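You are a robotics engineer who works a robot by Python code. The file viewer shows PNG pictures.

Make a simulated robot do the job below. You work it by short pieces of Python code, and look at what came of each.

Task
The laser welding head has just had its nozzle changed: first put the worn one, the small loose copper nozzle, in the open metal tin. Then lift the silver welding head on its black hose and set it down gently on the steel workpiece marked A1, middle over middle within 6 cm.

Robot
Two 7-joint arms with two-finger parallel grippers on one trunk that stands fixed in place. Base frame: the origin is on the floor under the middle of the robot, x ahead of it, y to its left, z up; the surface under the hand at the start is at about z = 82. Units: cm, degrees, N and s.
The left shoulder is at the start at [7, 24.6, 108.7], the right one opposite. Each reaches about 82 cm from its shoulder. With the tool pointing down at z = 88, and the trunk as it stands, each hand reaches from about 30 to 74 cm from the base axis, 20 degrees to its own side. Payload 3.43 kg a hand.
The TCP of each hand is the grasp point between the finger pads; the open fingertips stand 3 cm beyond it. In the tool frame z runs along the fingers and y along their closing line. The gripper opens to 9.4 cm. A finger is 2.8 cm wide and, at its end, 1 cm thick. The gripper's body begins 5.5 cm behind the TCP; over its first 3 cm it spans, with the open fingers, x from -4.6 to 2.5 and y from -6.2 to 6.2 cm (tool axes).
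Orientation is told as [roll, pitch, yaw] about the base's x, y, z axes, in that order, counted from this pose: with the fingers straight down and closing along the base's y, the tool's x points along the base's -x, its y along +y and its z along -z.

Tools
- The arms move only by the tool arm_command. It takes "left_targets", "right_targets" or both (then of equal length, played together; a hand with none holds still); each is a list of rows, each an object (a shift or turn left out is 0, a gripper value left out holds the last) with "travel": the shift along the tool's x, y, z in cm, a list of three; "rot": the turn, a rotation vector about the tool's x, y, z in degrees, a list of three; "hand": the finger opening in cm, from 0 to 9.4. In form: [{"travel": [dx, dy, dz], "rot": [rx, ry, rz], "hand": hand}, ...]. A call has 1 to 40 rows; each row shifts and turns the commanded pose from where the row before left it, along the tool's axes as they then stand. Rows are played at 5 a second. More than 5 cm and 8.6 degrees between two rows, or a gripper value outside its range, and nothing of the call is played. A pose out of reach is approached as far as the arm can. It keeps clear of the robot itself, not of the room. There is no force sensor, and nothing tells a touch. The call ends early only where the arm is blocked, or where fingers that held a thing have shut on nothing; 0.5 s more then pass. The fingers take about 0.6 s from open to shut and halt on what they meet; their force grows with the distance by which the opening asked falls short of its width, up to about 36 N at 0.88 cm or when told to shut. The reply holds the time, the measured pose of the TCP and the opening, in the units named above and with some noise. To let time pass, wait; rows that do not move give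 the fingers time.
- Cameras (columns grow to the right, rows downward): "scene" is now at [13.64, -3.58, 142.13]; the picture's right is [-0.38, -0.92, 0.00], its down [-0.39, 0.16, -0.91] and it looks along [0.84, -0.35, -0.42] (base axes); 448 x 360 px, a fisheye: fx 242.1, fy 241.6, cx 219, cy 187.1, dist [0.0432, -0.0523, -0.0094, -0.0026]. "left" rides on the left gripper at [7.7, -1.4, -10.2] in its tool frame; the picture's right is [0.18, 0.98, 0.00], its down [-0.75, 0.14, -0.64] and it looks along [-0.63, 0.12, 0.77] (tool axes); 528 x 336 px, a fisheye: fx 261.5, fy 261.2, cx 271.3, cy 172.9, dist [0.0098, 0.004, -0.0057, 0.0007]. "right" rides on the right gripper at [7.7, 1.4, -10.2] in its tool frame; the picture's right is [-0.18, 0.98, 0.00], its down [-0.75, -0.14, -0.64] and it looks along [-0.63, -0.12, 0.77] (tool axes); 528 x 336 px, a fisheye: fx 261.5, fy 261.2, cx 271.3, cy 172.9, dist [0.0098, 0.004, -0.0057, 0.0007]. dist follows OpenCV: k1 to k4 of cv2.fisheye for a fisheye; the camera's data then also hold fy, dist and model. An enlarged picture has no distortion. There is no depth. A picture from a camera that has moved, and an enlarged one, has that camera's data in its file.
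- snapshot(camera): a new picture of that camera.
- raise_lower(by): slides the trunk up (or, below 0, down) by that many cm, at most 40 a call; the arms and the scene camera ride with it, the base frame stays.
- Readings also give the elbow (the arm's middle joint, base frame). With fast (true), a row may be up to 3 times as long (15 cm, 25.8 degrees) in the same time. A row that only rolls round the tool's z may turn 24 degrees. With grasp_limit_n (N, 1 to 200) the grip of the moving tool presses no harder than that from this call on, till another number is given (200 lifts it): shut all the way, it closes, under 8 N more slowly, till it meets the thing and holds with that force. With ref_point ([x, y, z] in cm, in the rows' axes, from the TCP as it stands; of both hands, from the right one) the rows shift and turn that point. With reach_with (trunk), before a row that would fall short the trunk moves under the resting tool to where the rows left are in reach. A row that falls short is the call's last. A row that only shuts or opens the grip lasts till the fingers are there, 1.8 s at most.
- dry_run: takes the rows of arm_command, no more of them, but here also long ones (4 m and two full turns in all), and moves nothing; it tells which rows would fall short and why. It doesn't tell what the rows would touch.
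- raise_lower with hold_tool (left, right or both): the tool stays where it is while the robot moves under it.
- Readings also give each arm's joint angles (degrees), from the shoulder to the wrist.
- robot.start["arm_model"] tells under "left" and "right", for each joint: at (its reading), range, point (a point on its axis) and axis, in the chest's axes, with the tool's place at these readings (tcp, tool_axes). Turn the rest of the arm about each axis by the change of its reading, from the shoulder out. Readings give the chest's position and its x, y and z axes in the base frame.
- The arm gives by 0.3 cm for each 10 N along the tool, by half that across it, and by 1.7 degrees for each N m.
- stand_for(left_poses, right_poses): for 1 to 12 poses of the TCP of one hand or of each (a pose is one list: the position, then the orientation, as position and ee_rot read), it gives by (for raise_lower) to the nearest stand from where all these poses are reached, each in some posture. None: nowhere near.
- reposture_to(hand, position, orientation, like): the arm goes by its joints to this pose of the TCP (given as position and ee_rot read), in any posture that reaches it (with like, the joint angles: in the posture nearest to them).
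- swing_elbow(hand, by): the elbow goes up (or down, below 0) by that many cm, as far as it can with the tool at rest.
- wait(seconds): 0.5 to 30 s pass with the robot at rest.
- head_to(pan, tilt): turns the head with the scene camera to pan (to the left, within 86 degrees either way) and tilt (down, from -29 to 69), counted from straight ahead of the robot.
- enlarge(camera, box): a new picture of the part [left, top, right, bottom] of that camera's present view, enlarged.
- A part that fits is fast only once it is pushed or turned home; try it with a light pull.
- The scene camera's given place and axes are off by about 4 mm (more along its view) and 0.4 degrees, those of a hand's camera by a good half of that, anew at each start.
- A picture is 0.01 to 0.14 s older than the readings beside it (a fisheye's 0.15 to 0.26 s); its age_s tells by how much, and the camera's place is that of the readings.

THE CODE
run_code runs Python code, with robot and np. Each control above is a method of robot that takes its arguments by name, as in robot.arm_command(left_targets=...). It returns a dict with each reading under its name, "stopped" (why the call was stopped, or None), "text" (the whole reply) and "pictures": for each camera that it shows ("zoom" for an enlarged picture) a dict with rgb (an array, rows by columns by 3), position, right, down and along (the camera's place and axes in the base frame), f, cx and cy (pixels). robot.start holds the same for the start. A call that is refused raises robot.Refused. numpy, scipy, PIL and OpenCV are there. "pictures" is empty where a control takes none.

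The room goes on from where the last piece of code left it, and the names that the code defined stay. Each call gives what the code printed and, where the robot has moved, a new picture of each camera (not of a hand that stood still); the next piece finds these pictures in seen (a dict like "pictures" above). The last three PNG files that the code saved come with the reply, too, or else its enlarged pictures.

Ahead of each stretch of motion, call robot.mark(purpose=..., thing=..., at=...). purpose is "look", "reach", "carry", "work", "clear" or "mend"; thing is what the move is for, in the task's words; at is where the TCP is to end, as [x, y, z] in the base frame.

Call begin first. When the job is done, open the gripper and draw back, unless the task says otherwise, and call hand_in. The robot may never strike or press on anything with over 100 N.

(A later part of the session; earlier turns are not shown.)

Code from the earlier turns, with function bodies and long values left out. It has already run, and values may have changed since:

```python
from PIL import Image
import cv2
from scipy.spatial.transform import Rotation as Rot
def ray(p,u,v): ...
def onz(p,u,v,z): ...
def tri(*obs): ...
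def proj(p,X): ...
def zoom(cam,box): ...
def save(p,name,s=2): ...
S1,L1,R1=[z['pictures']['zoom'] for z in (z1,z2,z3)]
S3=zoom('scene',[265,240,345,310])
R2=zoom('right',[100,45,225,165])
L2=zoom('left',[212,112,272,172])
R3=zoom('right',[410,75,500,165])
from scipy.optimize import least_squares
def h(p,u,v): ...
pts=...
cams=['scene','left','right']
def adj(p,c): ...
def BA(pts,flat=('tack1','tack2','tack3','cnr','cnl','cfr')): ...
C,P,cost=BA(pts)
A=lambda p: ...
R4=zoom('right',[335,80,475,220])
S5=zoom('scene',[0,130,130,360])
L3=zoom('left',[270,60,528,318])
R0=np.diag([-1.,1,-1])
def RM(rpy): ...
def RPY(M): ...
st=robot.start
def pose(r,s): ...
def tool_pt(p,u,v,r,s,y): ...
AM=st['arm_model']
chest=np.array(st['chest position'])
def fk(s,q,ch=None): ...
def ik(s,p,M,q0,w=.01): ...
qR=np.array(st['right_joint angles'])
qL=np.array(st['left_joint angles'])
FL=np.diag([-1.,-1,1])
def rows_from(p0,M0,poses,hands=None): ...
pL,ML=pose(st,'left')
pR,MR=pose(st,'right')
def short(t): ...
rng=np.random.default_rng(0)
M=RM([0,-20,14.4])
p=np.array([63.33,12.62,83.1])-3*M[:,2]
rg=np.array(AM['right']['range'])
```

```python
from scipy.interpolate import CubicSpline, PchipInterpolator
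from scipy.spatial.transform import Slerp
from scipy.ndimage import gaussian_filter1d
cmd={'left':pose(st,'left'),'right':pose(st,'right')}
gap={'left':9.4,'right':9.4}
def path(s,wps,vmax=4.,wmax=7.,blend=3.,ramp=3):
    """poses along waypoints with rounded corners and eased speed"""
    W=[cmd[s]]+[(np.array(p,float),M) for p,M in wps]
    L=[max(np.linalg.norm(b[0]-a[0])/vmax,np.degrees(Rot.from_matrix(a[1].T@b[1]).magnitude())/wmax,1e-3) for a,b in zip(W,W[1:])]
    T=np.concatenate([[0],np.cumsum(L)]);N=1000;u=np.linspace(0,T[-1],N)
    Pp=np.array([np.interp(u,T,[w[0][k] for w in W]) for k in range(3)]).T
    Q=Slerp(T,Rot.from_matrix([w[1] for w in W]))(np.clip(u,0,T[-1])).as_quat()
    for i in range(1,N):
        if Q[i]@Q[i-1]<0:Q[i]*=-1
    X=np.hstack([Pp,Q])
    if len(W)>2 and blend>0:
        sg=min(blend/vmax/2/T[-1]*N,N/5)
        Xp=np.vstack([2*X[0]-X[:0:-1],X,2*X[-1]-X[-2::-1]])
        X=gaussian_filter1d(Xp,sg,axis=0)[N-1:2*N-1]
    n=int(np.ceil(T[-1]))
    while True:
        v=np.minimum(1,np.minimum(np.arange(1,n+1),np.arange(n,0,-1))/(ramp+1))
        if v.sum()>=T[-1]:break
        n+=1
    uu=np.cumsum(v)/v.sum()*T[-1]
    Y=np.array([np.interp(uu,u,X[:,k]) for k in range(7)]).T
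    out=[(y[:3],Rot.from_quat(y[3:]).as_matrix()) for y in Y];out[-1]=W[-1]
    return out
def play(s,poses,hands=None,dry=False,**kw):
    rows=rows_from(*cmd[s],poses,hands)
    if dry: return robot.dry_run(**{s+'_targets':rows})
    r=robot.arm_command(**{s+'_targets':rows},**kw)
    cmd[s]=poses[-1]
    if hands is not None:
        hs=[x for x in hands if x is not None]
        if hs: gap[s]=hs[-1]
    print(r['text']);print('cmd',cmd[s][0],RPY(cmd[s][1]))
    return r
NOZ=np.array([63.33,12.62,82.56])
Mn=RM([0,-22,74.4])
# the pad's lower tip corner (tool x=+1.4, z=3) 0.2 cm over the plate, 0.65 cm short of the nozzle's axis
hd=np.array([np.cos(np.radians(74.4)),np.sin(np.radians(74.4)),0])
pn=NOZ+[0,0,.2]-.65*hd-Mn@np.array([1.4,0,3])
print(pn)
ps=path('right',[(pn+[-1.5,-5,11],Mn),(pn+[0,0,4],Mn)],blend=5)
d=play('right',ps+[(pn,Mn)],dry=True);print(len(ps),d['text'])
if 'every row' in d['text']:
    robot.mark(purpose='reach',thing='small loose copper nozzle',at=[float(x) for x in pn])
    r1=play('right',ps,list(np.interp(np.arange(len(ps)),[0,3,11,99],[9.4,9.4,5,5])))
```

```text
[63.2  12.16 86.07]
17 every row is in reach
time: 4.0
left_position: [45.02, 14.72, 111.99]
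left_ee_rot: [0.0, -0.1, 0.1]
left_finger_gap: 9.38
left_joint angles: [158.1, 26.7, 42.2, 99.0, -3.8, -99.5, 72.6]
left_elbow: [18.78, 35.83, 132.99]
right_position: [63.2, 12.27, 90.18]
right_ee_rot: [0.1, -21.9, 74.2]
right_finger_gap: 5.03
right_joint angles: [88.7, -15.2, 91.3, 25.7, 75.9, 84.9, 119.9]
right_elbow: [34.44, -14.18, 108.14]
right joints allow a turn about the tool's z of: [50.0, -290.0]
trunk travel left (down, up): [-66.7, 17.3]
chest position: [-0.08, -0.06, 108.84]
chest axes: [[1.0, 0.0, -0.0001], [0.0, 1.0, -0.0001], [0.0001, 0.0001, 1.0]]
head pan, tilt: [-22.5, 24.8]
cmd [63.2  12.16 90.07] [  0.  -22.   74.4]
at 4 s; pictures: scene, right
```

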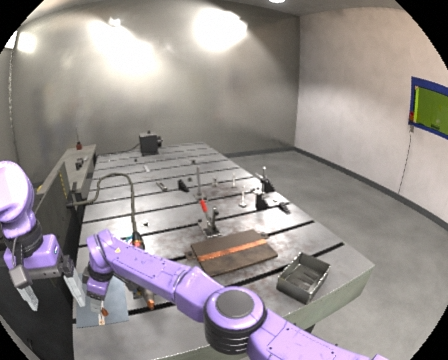

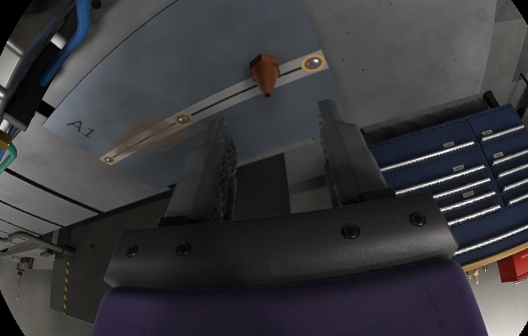

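```python
def saveg(p,name,s=2,g=.7,marks=()):
    im=Image.fromarray((255*(p['rgb']/255.)**g).astype('uint8')); im=np.array(im.resize((im.width*s,im.height*s),Image.LANCZOS))
    for X,c in marks:
        u,v=(proj(p,X)+.5)*s-.5
        if abs(u)<5000 and abs(v)<5000: cv2.drawMarker(im,(int(round(u)),int(round(v))),c,cv2.MARKER_CROSS,12,1)
    Image.fromarray(im).save(name)
def tips(r,s):
    t,M=pose(r,s);g=r[s+'_finger_gap']/2
    return [(t+M@np.array([x,y,3]),(0,255,0)) for x in(-1.4,1.4) for y in(-g,g)]
mk=tips(r1,'right')+[(P[n],(255,0,0)) for n in('noz','tack1','tack2','tack3')]
Rfull1=seen['right']
R5=zoom('right',[165,20,355,210]);saveg(R5,'a.png',marks=mk)
L4=zoom('left',[185,105,305,225]);saveg(L4,'b.png',marks=mk)
S6=zoom('scene',[70,265,135,330]);saveg(S6,'c.png',g=1,marks=mk)
```

```text
at 4 s; pictures: a.png, b.png, c.png
```

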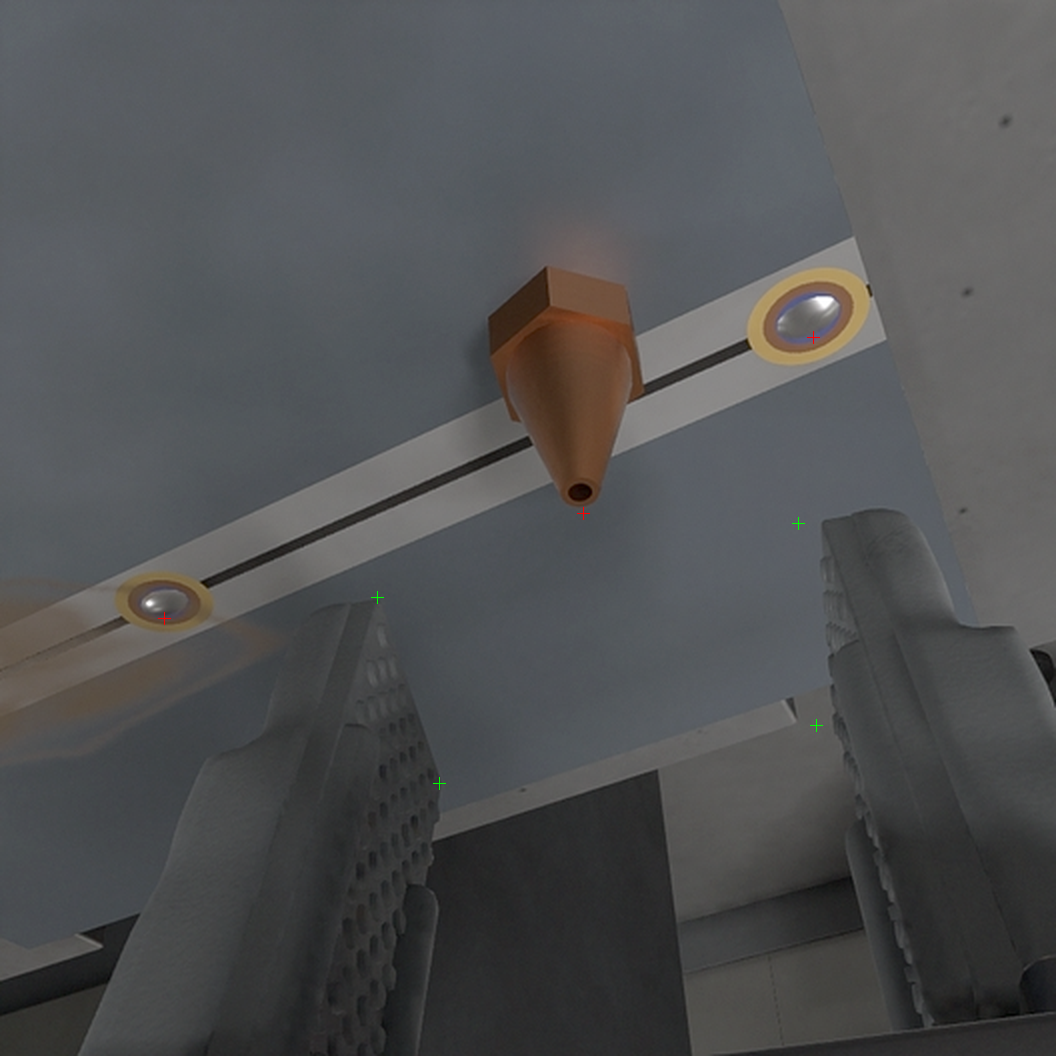

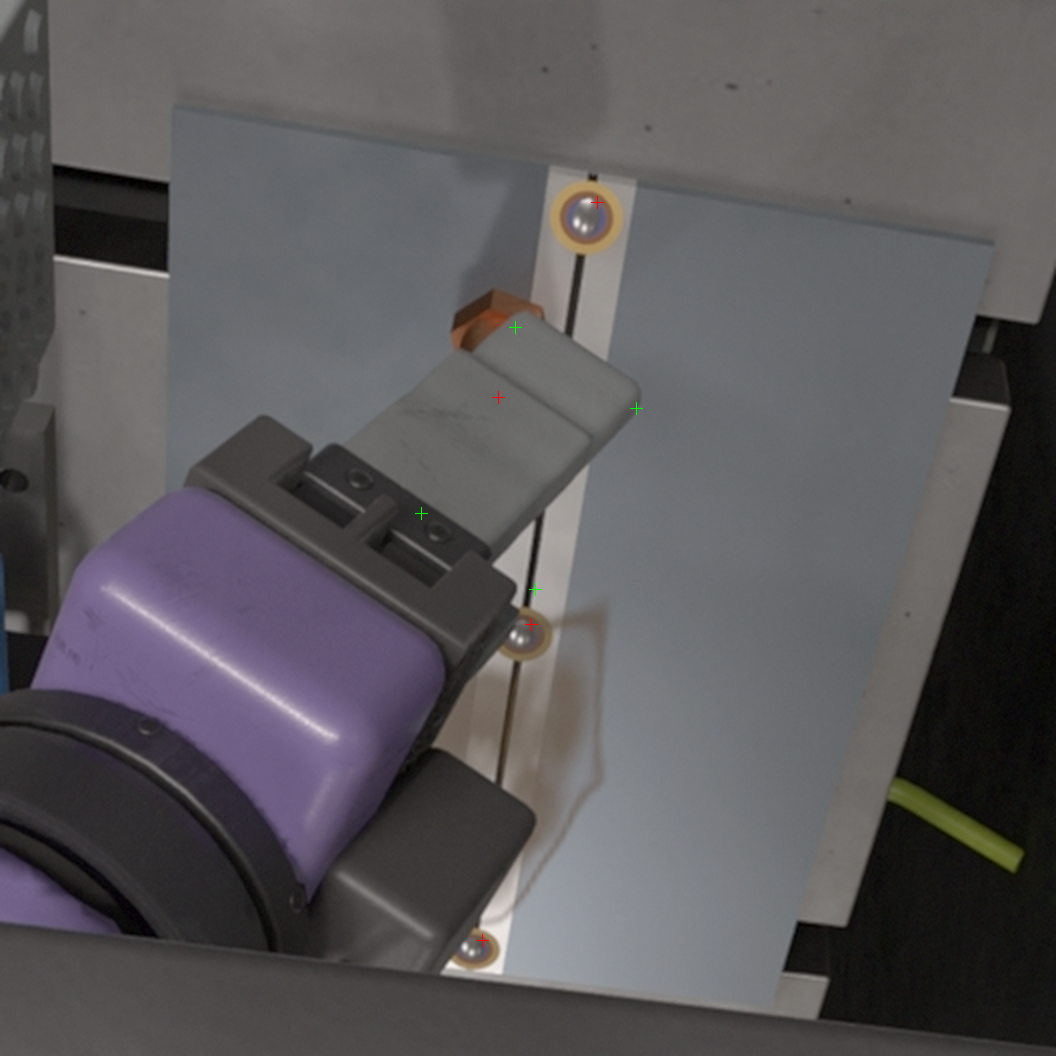

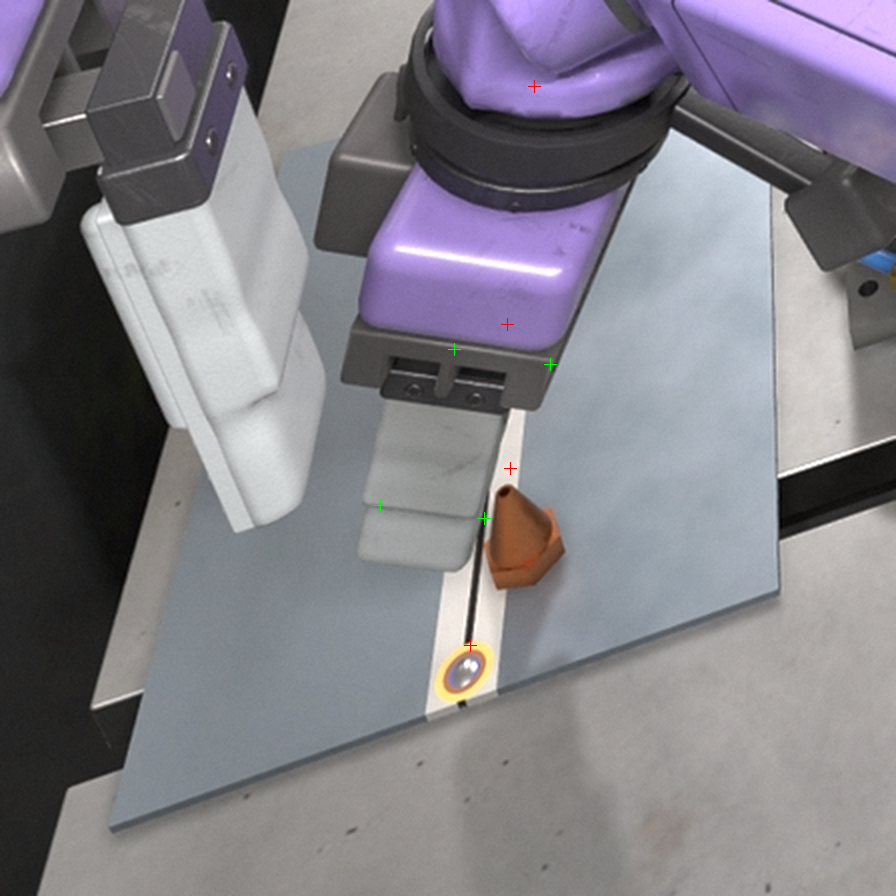

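```python
for p in (R4,R5,Rfull1): p['cam']='right'
for p in (L3,L4): p['cam']='left'
for p in (S5,S6): p['cam']='scene'
pts['tack1'].append(h(R5,808,316));pts['tack2'].append(h(R5,164,601));pts['noz'].append(h(R5,580,491));pts['tack3'].append((Rfull1,108,160))
pts['hx1']=[h(L2,426,491),h(R5,547,267)];pts['hx2']=[h(L2,498,446),h(R5,626,286)]
pts['hx1t']=[h(L2,419,525),h(R5,551,307),h(R3,632,469)]
fing=[(h(R4,131,274),st,'right',1,1),(h(R4,121,500),st,'right',-1,1),(h(R2,828,749),st,'right',1,-1),(h(R2,932,975),st,'right',-1,-1),
      (h(R5,821,522),r1,'right',1,1),(h(R5,379,601),r1,'right',1,-1),(h(R5,440,785),r1,'right',-1,-1),
      (h(L3,197,339),st,'left',1,1),(h(L3,159,422),st,'left',-1,1),((L1,110,77),st,'left',1,-1)]
def BA2(pts,fing,flat):
    names=list(pts)
    x0=np.concatenate([np.zeros(18),[.12,1.4,3]]+[tri(*pts[n])[0] for n in names])
    def res(x):
        C={c:x[6*i:6*i+6] for i,c in enumerate(cams)};r=[]
        for c in cams:
            s=1 if c=='scene' else .6
            r+=list(C[c]/(s*np.array([.25,.25,.4,.25,.25,.25])))
        dg,fx,fz=x[18:21];r+=[(dg-.1)/.1,(fx-1.4)/.05,(fz-3)/.08]
        for (p,u,v),rd,s,sx,sy in fing:
            t,M=pose(rd,s);X=t+M@np.array([sx*fx,sy*(rd[s+'_finger_gap']/2+dg),fz])
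            o,d=ray(adj(p,C[p['cam']]),u,v);r+=list(np.cross(d,X-o)/.08)
        P={n:x[21+3*i:24+3*i] for i,n in enumerate(names)}
        for n in names:
            for p,u,v in pts[n]:
                o,d=ray(adj(p,C[p['cam']]),u,v)
                r+=list(np.cross(d,P[n]-o)/0.06)
        zs=np.array([P[n][2] for n in flat]); r+=list((zs-zs.mean())/.05)
        return np.array(r)
    s=least_squares(res,x0)
    print(s.cost,s.x[18:21])
    return {c:s.x[6*i:6*i+6] for i,c in enumerate(cams)},{n:s.x[21+3*i:24+3*i] for i,n in enumerate(names)}
flat=('tack1','tack2','tack3','cnr','cnl','cfr','hx1','hx2')
C,P=BA2(pts,fing,flat);print(C)
for n in P: print(n,P[n])
R6=zoom('right',[0,0,190,190]);R6['cam']='right';saveg(R6,'a.png')
```

```text
27.678959020540326 [0.08 1.36 2.94]
{'scene': array([-0.02,  0.09,  0.76,  0.27, -0.09,  0.13]), 'left': array([ 0.1 , -0.23, -0.04,  0.09,  0.04,  0.03]), 'right': array([-0.2 , -0.02,  0.16, -0.13, -0.19,  0.19])}
tack1 [60.48 14.   82.18]
tack2 [72.13 14.   82.19]
tack3 [83.77 14.   82.2 ]
cnr [59.54  5.49 82.16]
cnl [59.6  22.44 82.2 ]
cfr [84.64  5.51 82.19]
noz [63.57 12.58 85.2 ]
htip [58.04 -2.04 86.44]
tin_n [ 45.01 -45.27  87.54]
tin_r [ 51.25 -59.46  87.38]
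tin_f [ 61.89 -54.85  87.31]
tin_l [ 55.49 -40.54  87.68]
tin_fb [ 61.36 -54.57  81.96]
bar1 [ 57.38 -54.82  82.52]
bar2 [ 52.47 -55.88  82.68]
hfl [68.11  1.01 89.67]
hx1 [63.32 11.53 82.2 ]
hx2 [62.53 12.3  82.2 ]
hx1t [63.3  11.53 83.02]
at 4 s; pictures: a.png
```

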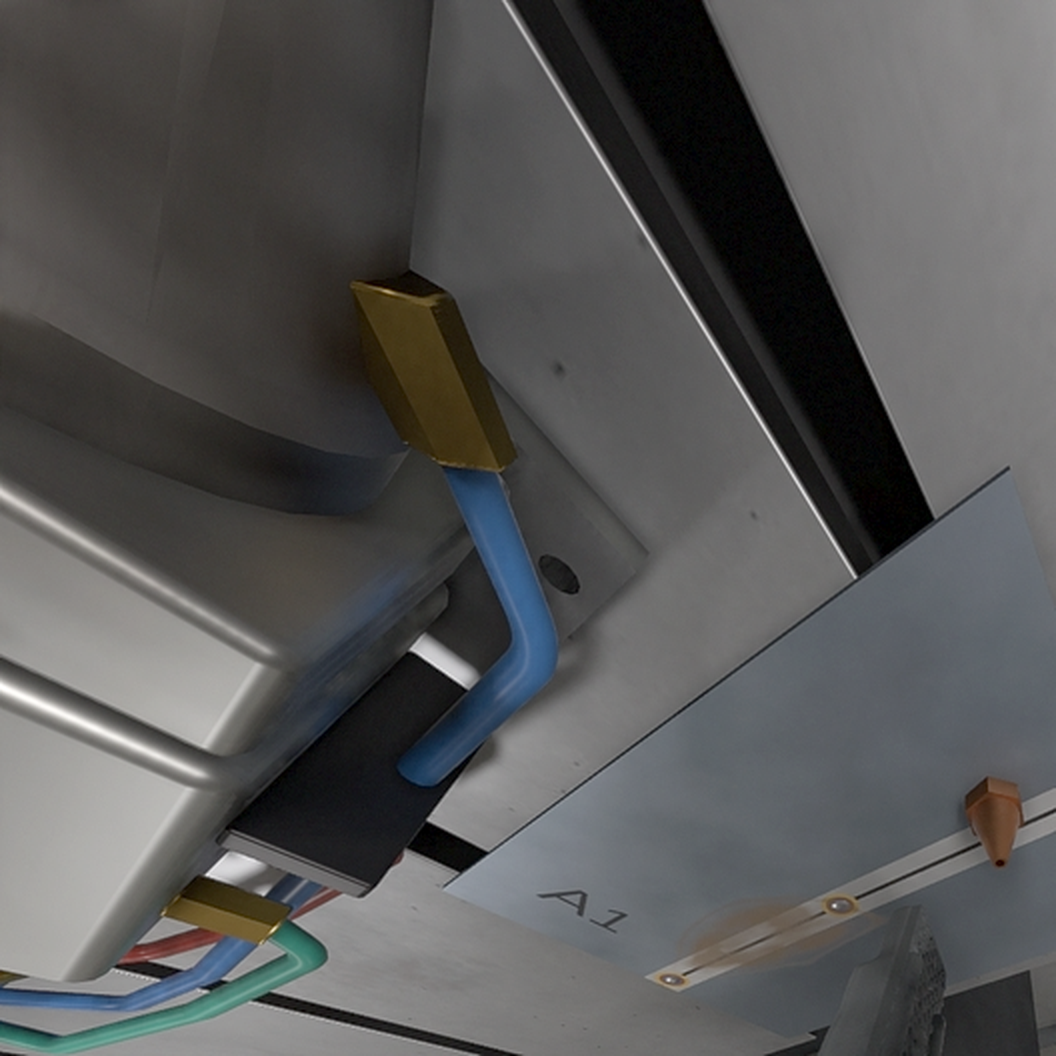

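```python
NOZ=np.array([63.57,12.58,82.2])
pn=NOZ+[0,0,.12]-.75*hd-Mn@np.array([1.4,0,3]);print(pn)
robot.mark(purpose='reach',thing='small loose copper nozzle',at=[float(x) for x in pn])
ps=path('right',[(pn,Mn)],vmax=1.6,ramp=2)
r2=play('right',ps+[ps[-1]],[None]*len(ps)+[0],grasp_limit_n=15)
R7=zoom('right',[205,55,325,175]);R7['cam']='right';saveg(R7,'a.png')
```

```text
[63.42 12.03 85.63]
time: 7.5
left_position: [45.03, 14.72, 111.99]
left_ee_rot: [0.0, -0.1, 0.1]
left_finger_gap: 9.38
left_joint angles: [158.1, 26.7, 42.2, 99.0, -3.8, -99.5, 72.6]
left_elbow: [18.78, 35.83, 132.99]
right_position: [63.53, 12.18, 85.81]
right_ee_rot: [0.1, -21.8, 74.1]
right_finger_gap: 1.84
right_joint angles: [84.3, -17.8, 91.0, 20.2, 75.9, 81.0, 117.7]
right_elbow: [33.46, -12.7, 106.15]
right joints allow a turn about the tool's z of: [50.0, -290.0]
trunk travel left (down, up): [-66.7, 17.3]
chest position: [-0.07, -0.06, 108.83]
chest axes: [[1.0, 0.0, -0.0002], [0.0, 1.0, -0.0001], [0.0002, 0.0001, 1.0]]
head pan, tilt: [-22.5, 24.8]
cmd [63.42 12.03 85.63] [  0.  -22.   74.4]
at 8 s; pictures: scene, right, a.png
```

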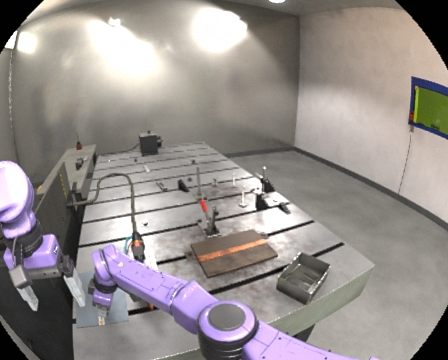

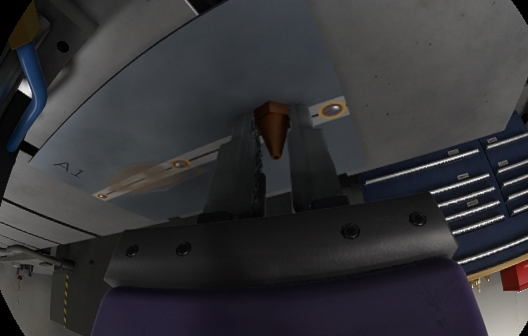

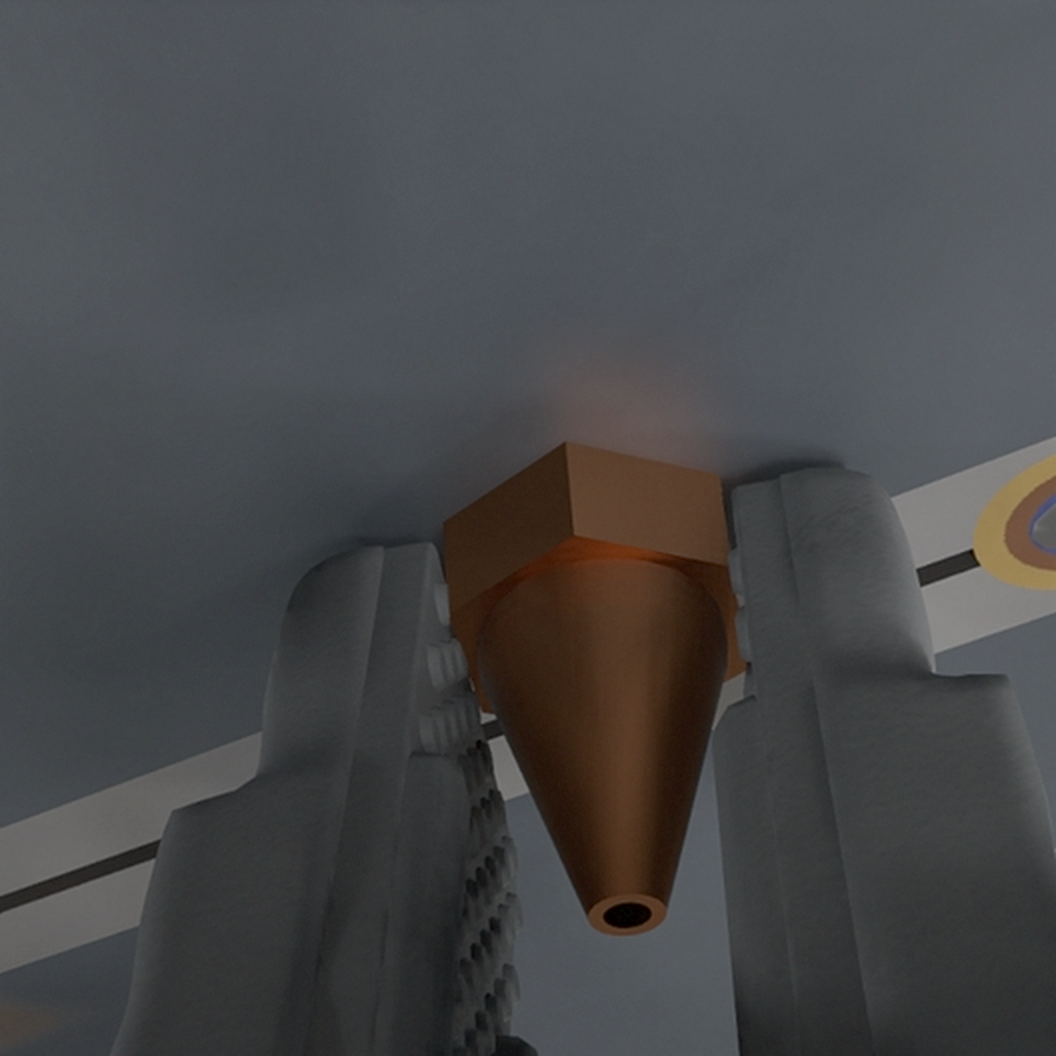

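```python
def rect(p,z,xr,yr,sc=40,g=.6):
    xs=np.arange(xr[1],xr[0],-1/sc);ys=np.arange(yr[1],yr[0],-1/sc)
    Y,X=np.meshgrid(ys,xs);D=np.stack([X,Y,np.full_like(X,z)],-1)-p['position']
    zz=D@p['along'];u=p['cx']+p['f']*(D@p['right'])/zz;v=p['cy']+p['f']*(D@p['down'])/zz
    im=cv2.remap((255*(p['rgb']/255.)**g).astype('uint8'),u.astype('float32'),v.astype('float32'),cv2.INTER_CUBIC)
    for x in range(int(xr[0])+1,int(xr[1]),2):
        r=int((xr[1]-x)*sc);cv2.putText(im,str(x),(2,r),0,.5,(255,255,0))
        for y in range(int(yr[0])+1,int(yr[1]),2):
            c=int((yr[1]-y)*sc);cv2.drawMarker(im,(c,r),(255,255,0),cv2.MARKER_CROSS,6,1);cv2.putText(im,str(y),(c-10,14),0,.5,(255,255,0))
    return im
Image.fromarray(rect(A(R2),82.6,(43,64),(-61,-39))).save('a.png')
Image.fromarray(rect(A(S3),82.6,(43,64),(-61,-39),g=.8)).save('b.png')
for a,b in [((406,346),(558,745)),((377,368),(602,724)),((525,428),(432,601)),((497,451),(481,577)),((341,385),(659,709)),((316,407),(701,682)),((490,475),(500,549)),((467,501),(548,511)),((272,427),(766,666)),((253,454),(803,635)),((455,520),(570,492)),((436,553),(612,451))]:
    print(tri(h(A(S3),*a),h(A(R2),*b)))
```

```text
(array([ 57.38, -54.82,  82.52]), [0.04, 0.04])
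(array([ 57.13, -53.32,  82.22]), [0.01, 0.01])
(array([ 52.47, -55.88,  82.68]), [0.01, 0.01])
(array([ 52.1 , -54.21,  82.61]), [0.01, 0.01])
(array([ 56.93, -51.39,  82.31]), [0.02, 0.02])
(array([ 56.25, -49.62,  82.58]), [0.01, 0.01])
(array([ 51.55, -53.44,  82.32]), [0.0, 0.0])
(array([ 50.6 , -51.27,  82.98]), [0.06, 0.06])
(array([ 56.17, -47.58,  82.49]), [0.0, 0.0])
(array([ 55.48, -46.17,  82.44]), [0.01, 0.01])
(array([ 50.35, -50.6 ,  82.63]), [0.03, 0.03])
(array([ 49.53, -48.97,  82.68]), [0.05, 0.05])
at 8 s; pictures: a.png, b.png
```

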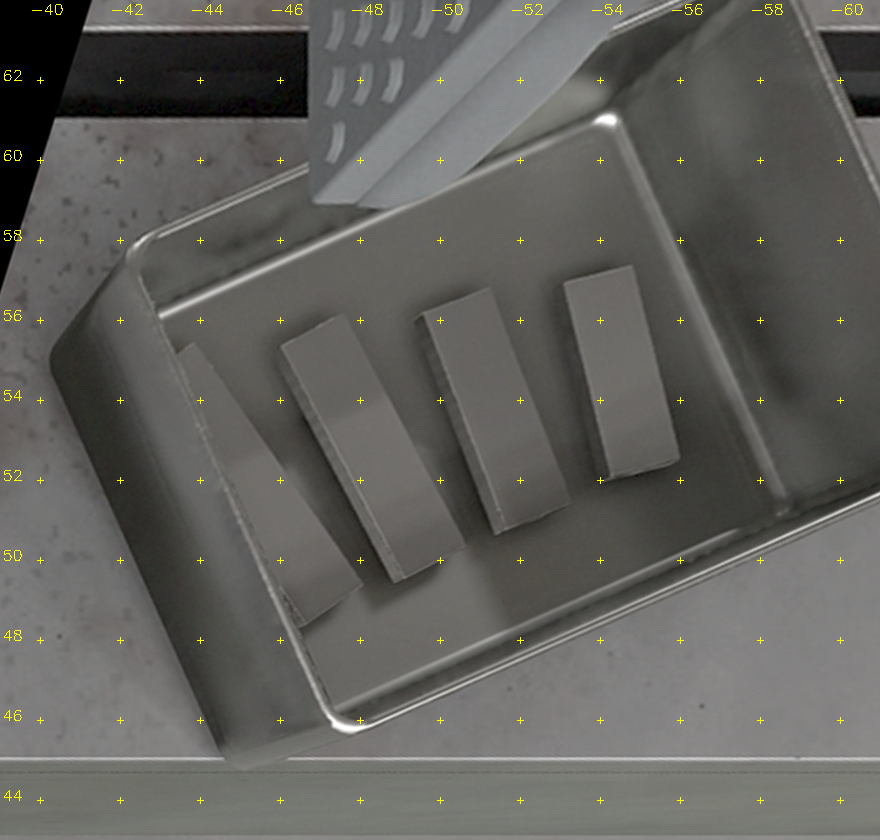

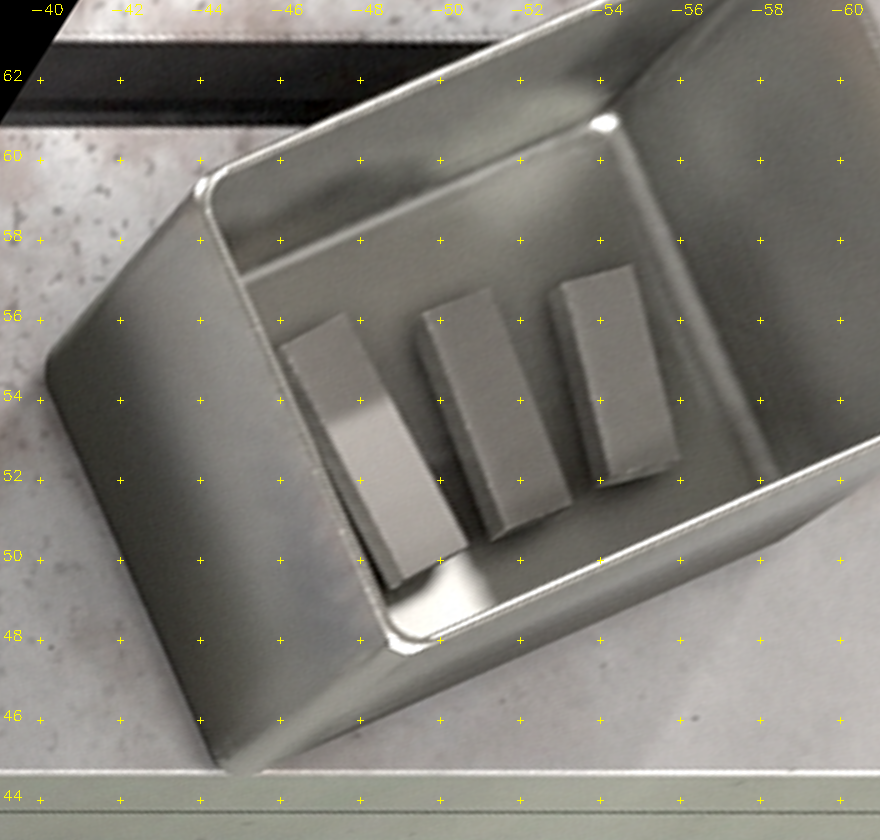

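```python
tm,Mm=pose(r2,'right');noz_tool=Mm.T@(NOZ-tm);print(noz_tool)
Mt=RM([0,-22,24]);TIN=np.array([54.2,-51.2,82.65])
pt=TIN-Mt@noz_tool;print(pt)
ps=path('right',[(pn+[-.5,-1,8],Mn),([58,-6,98],RM([0,-22,62])),([54.5,-42,98],RM([0,-22,29])),(pt+[0,0,10],Mt),(pt+[0,0,3],Mt)],blend=3.5,vmax=4)
d=play('right',ps+[(pt,Mt)],dry=True);print(len(ps),d['text'])
print(np.array([p for p,_ in ps]))
if 'every row' in d['text']:
    robot.mark(purpose='carry',thing='small loose copper nozzle',at=[float(x) for x in pt])
    r3=play('right',ps)
    R8=zoom('right',[150,0,390,240]);R8['cam']='right';saveg(A(R8),'a.png',marks=[(TIN,(255,0,0))])
    S7=zoom('scene',[265,235,345,315]);S7['cam']='scene';saveg(A(S7),'b.png',g=1,marks=[(TIN,(255,0,0))])
```

```text
[0.97 0.07 3.5 ]
[ 53.85 -51.43  86.26]
23 every row is in reach
[[ 63.35  11.9   86.61]
 [ 63.23  11.66  88.56]
 [ 63.03  11.22  91.43]
 [ 62.4    9.23  93.96]
 [ 61.36   5.65  95.01]
 [ 60.3    1.96  95.96]
 [ 59.23  -1.73  96.9 ]
 [ 58.24  -5.45  97.75]
 [ 57.68  -9.32  98.  ]
 [ 57.29 -13.26  98.  ]
 [ 56.91 -17.19  98.  ]
 [ 56.53 -21.13  98.  ]
 [ 56.15 -25.07  98.  ]
 [ 55.76 -29.    98.  ]
 [ 55.38 -32.94  98.  ]
 [ 55.   -36.88  98.  ]
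 [ 54.62 -40.81  97.95]
 [ 54.32 -44.71  97.49]
 [ 54.05 -48.56  96.75]
 [ 53.87 -51.14  94.95]
 [ 53.85 -51.42  92.22]
 [ 53.85 -51.43  90.25]
 [ 53.85 -51.43  89.26]]
time: 11.2
left_position: [45.04, 14.74, 111.98]
left_ee_rot: [0.0, 0.0, 0.1]
left_finger_gap: 9.38
left_joint angles: [158.1, 26.8, 42.1, 99.2, -4.0, -99.3, 72.5]
left_elbow: [18.94, 36.1, 132.88]
right_position: [55.5, -34.3, 98.14]
right_ee_rot: [0.1, -22.2, 36.1]
right_finger_gap: 0.0
right_joint angles: [97.6, 71.5, 91.8, 98.6, 70.0, 91.5, 144.0]
right_elbow: [18.83, -50.95, 110.39]
right joints allow a turn about the tool's z of: [30.0, -310.0]
trunk travel left (down, up): [-66.9, 17.1]
chest position: [-0.01, 0.04, 108.85]
chest axes: [[1.0, 0.0, -0.0003], [0.0, 1.0, -0.0003], [0.0003, 0.0003, 1.0]]
head pan, tilt: [-22.5, 24.8]
stopped in row 16 (right hand): the held thing left the tool; the commanded pose is now the measured one
cmd [ 53.85 -51.43  89.26] [  0. -22.  24.]
at 11 s; pictures: scene, right, a.png, b.png
```

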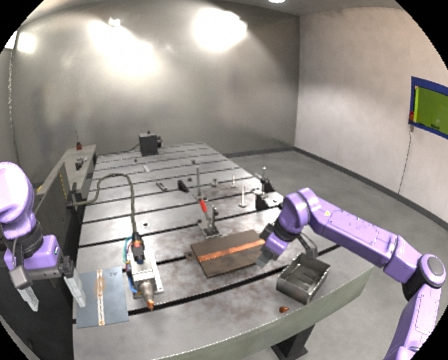

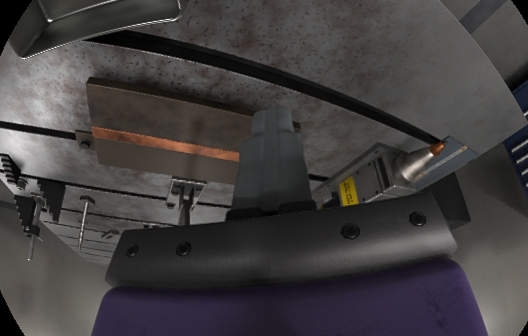

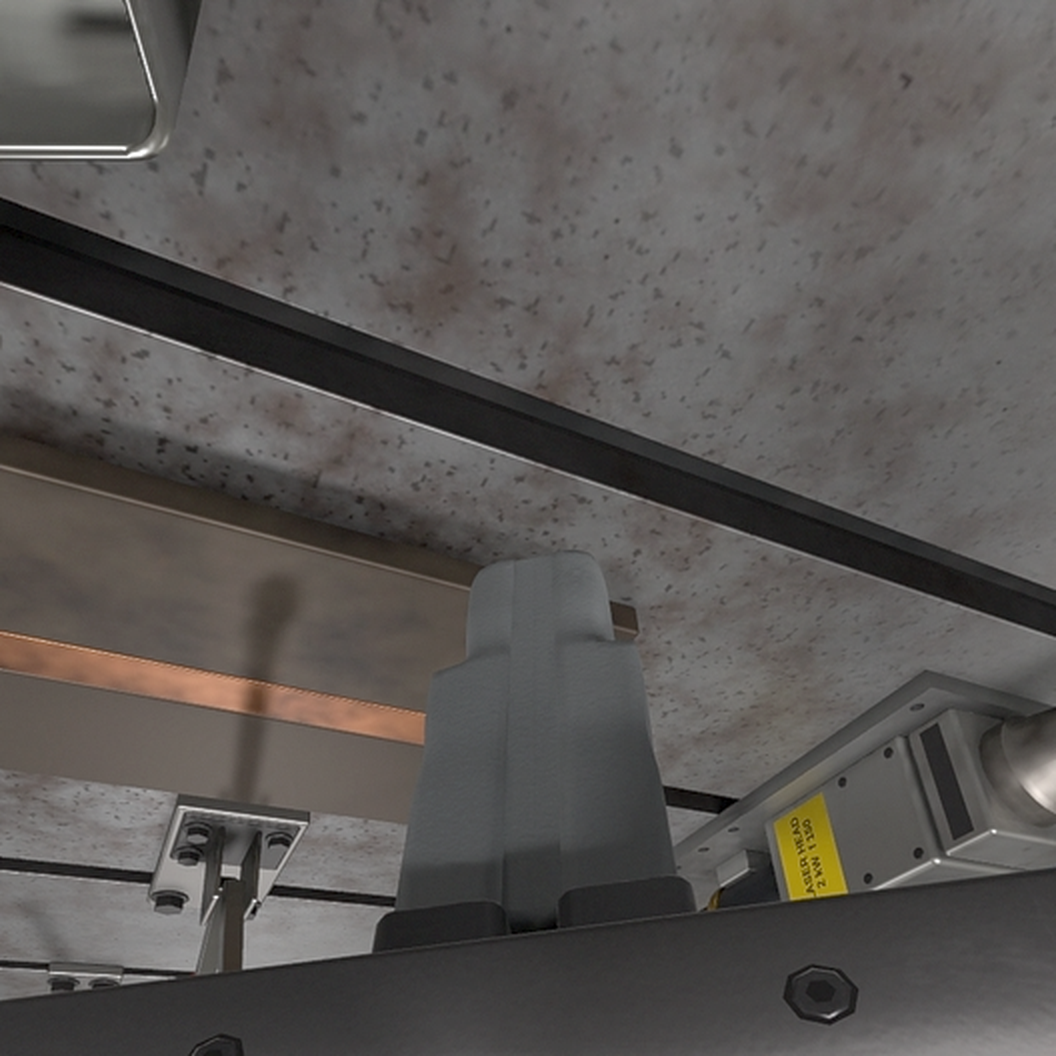

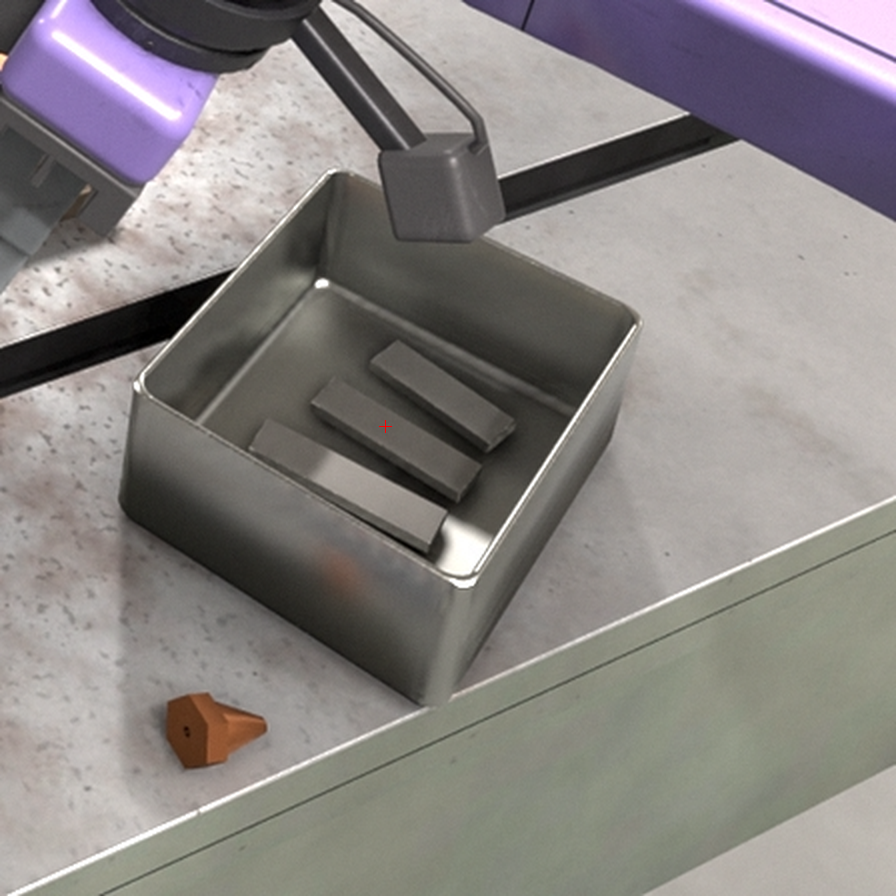

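```python
cmd['right']=pose(r3,'right')
S8=zoom('scene',[269,295,299,325]);S8['cam']='scene';saveg(S8,'a.png',g=1)
R9=zoom('right',[300,110,470,230]);R9['cam']='right';saveg(R9,'b.png')
X=onz(A(S7),*h(S7,195,730)[1:],82.95);print(X,proj(seen['right'],X),proj(st['pictures']['left'],X))
L5=robot.snapshot(camera='left')['pictures']['left'];saveg(L5,'c.png')
```

```text
[ 46.78 -36.96  82.95] [276.27 -85.9 ] [14.17 45.43]
at 11 s; pictures: a.png, b.png, c.png
```

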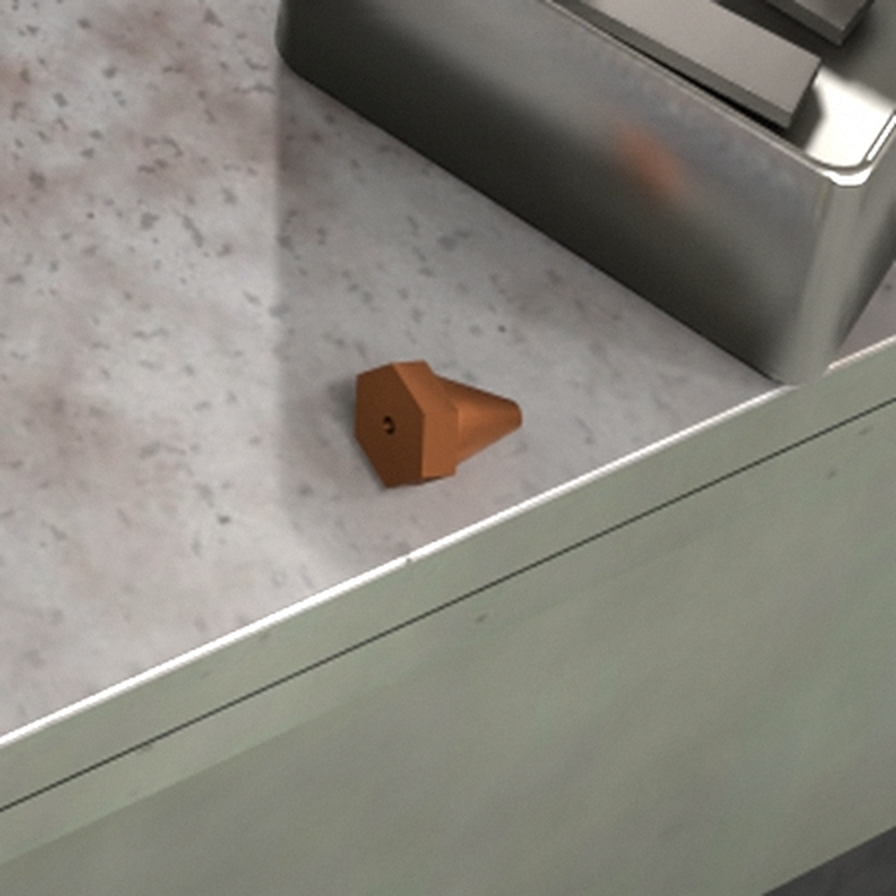

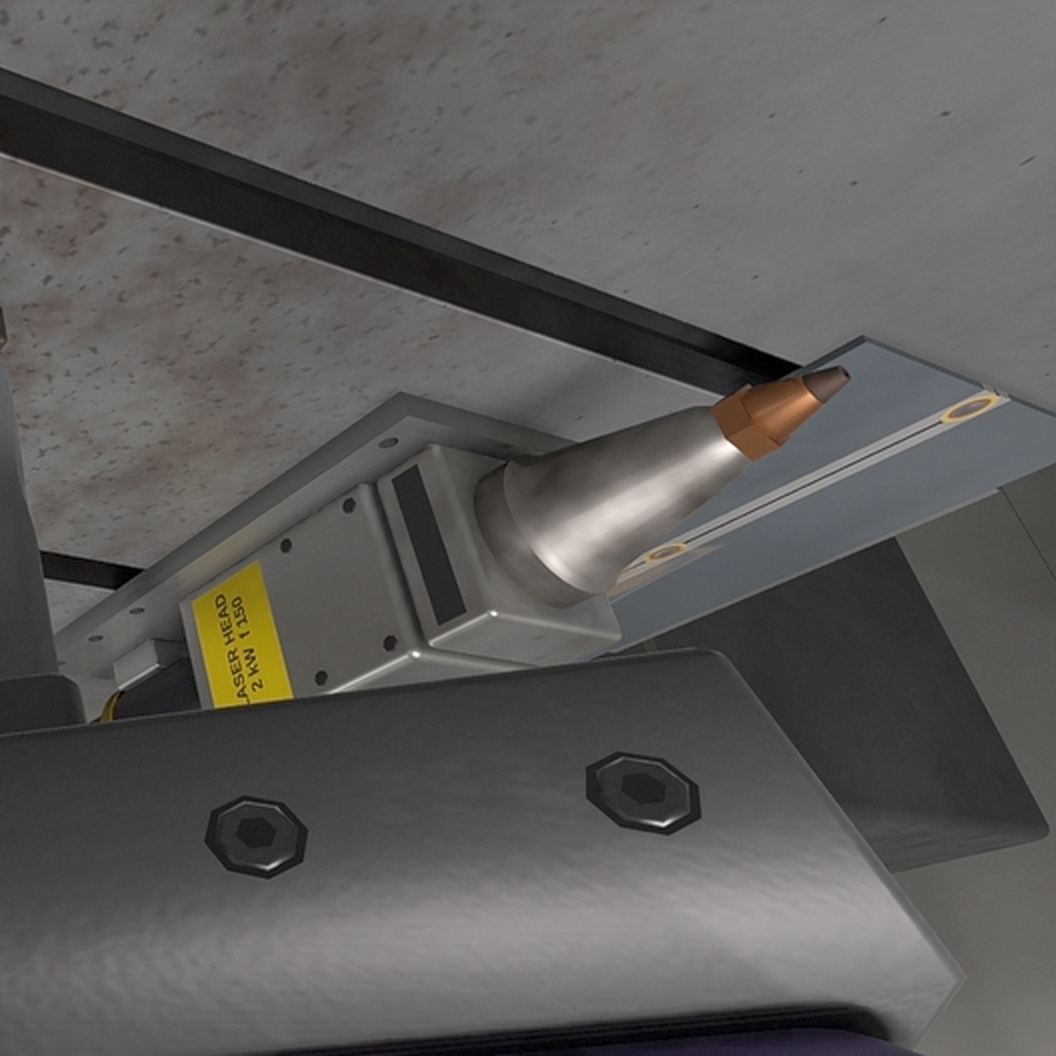

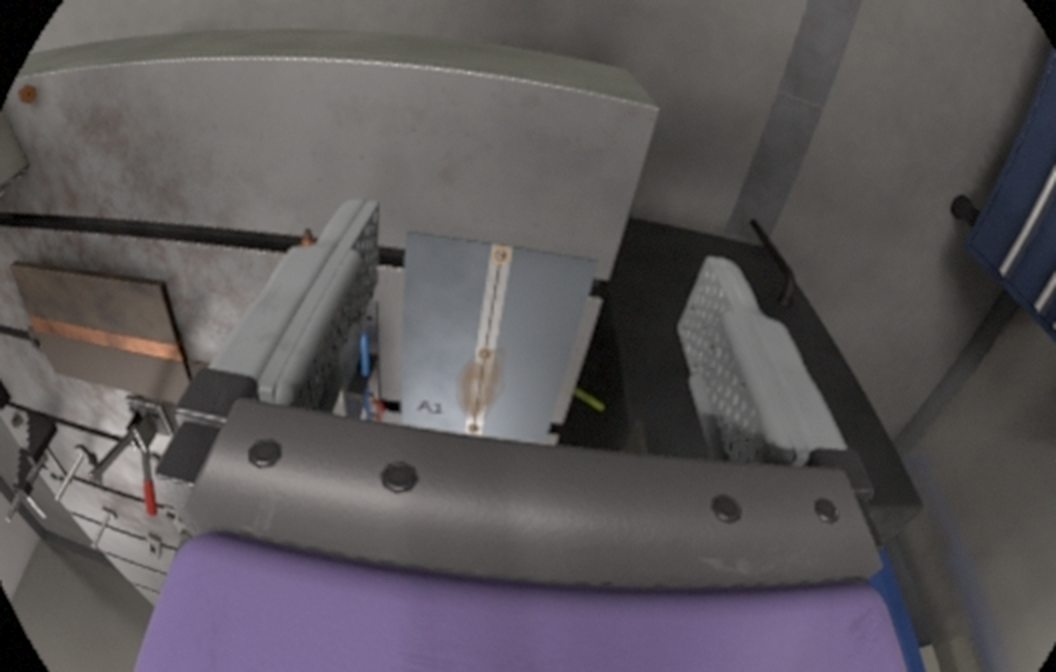

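```python
L6=zoom('left',[0,30,34,64]);L6['cam']='left';saveg(L6,'a.png')
a8=A(S8)
# fit a model of the nozzle to the scene picture
def nozpts(x):
    c=np.array([x[0],x[1],x[2]]);M=Rot.from_euler('ZYX',x[3:6],degrees=True).as_matrix()
    V=lambda k,l:c+M@np.array([l,1.09*np.cos(np.radians(60*k)),1.09*np.sin(np.radians(60*k))])
    return c,V,c+3*M[:,0]
obs={(0,0):(357,376),(1,0):(393,364),(2,0):(424,413),(3,0):(423,477),(4,0):(386,488),(5,0):(355,437),(1,.8):(426,362),(2,.8):(456,410),(3,.8):(455,474)}
def res(x):
    c,V,t=nozpts(x);r=[]
    for (k,l),uv in obs.items(): r+=list(proj(a8,V(k,l))-h(a8,*uv)[1:])
    r+=list(proj(a8,c)-h(a8,389,425)[1:])+list(proj(a8,t)-h(a8,514,415)[1:])
    r.append(50*(min(V(k,l)[2] for k in range(6) for l in(0,.8))-82))
    return r
s=least_squares(res,[46.8,-36.8,83,-100,0,0]);print(s.x,s.cost,nozpts(s.x)[2]);nx=s.x
```

```text
[ 46.72 -36.58  83.15 -94.88  17.73  -0.78] 1.6757158205628098 [ 46.48 -39.43  82.24]
at 11 s; pictures: a.png
```

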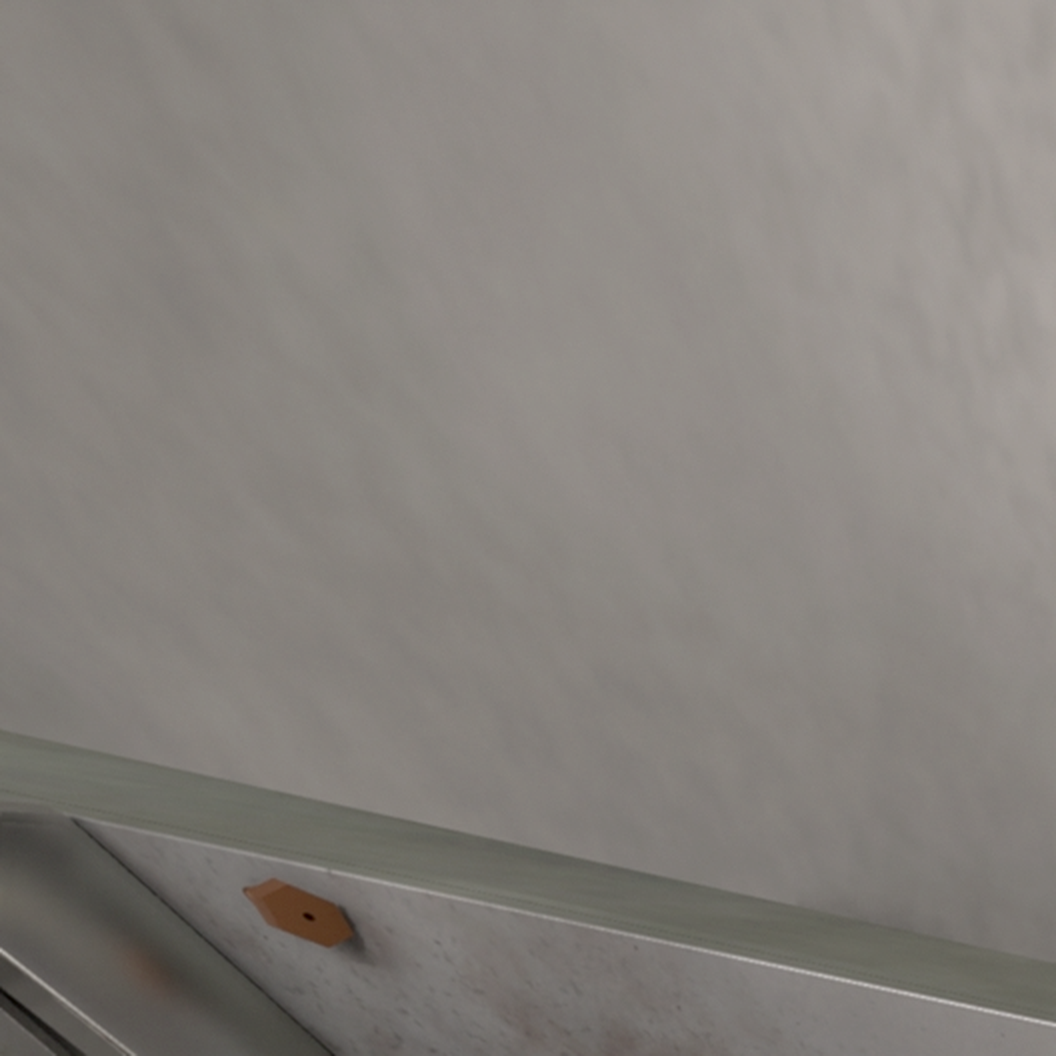

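```python
print(tri(h(A(S8),389,425),h(A(L6),309,917)))
M2=RM([0,0,85.1]);p2=np.array([46.69,-37.1,85.08])
ps=path('right',[(p2+[0,0,4],M2)],vmax=3,ramp=2)
d=play('right',ps+[(p2,M2)],dry=True);print(len(ps),d['text'])
if 'every row' in d['text']:
    robot.mark(purpose='mend',thing='small loose copper nozzle',at=[float(x) for x in p2])
    r4=play('right',ps,list(np.interp(np.arange(len(ps)),[0,4,99],[1.5,4.6,4.6])))
    c,V,t=nozpts(nx);mk=[(V(k,l),(0,255,255)) for k in range(6) for l in(0,.8)]+[(t,(0,255,255))]+tips(r4,'right')
    R10=zoom('right',[185,10,345,170]);R10['cam']='right';saveg(A(R10),'a.png',marks=mk)
```

```text
(array([ 46.79, -36.65,  83.04]), [0.0, 0.0])
10 every row is in reach
time: 13.9
left_position: [45.03, 14.71, 112.0]
left_ee_rot: [0.0, -0.1, 0.1]
left_finger_gap: 9.38
left_joint angles: [158.1, 26.8, 42.1, 99.2, -4.0, -99.3, 72.5]
left_elbow: [19.13, 35.75, 132.88]
right_position: [46.51, -37.14, 89.0]
right_ee_rot: [0.1, 0.3, 85.1]
right_finger_gap: 4.64
right_joint angles: [99.6, 76.4, 78.0, 108.4, 57.8, 105.2, 93.4]
right_elbow: [16.84, -52.34, 109.64]
right joints allow a turn about the tool's z of: [80.0, -270.0]
trunk travel left (down, up): [-66.9, 17.1]
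chest position: [-0.02, 0.01, 108.85]
chest axes: [[1.0, 0.0, -0.0002], [0.0, 1.0, 0.0], [0.0002, 0.0, 1.0]]
head pan, tilt: [-22.5, 24.8]
cmd [ 46.69 -37.1   89.08] [ 0.   0.  85.1]
at 14 s; pictures: scene, right, a.png
```

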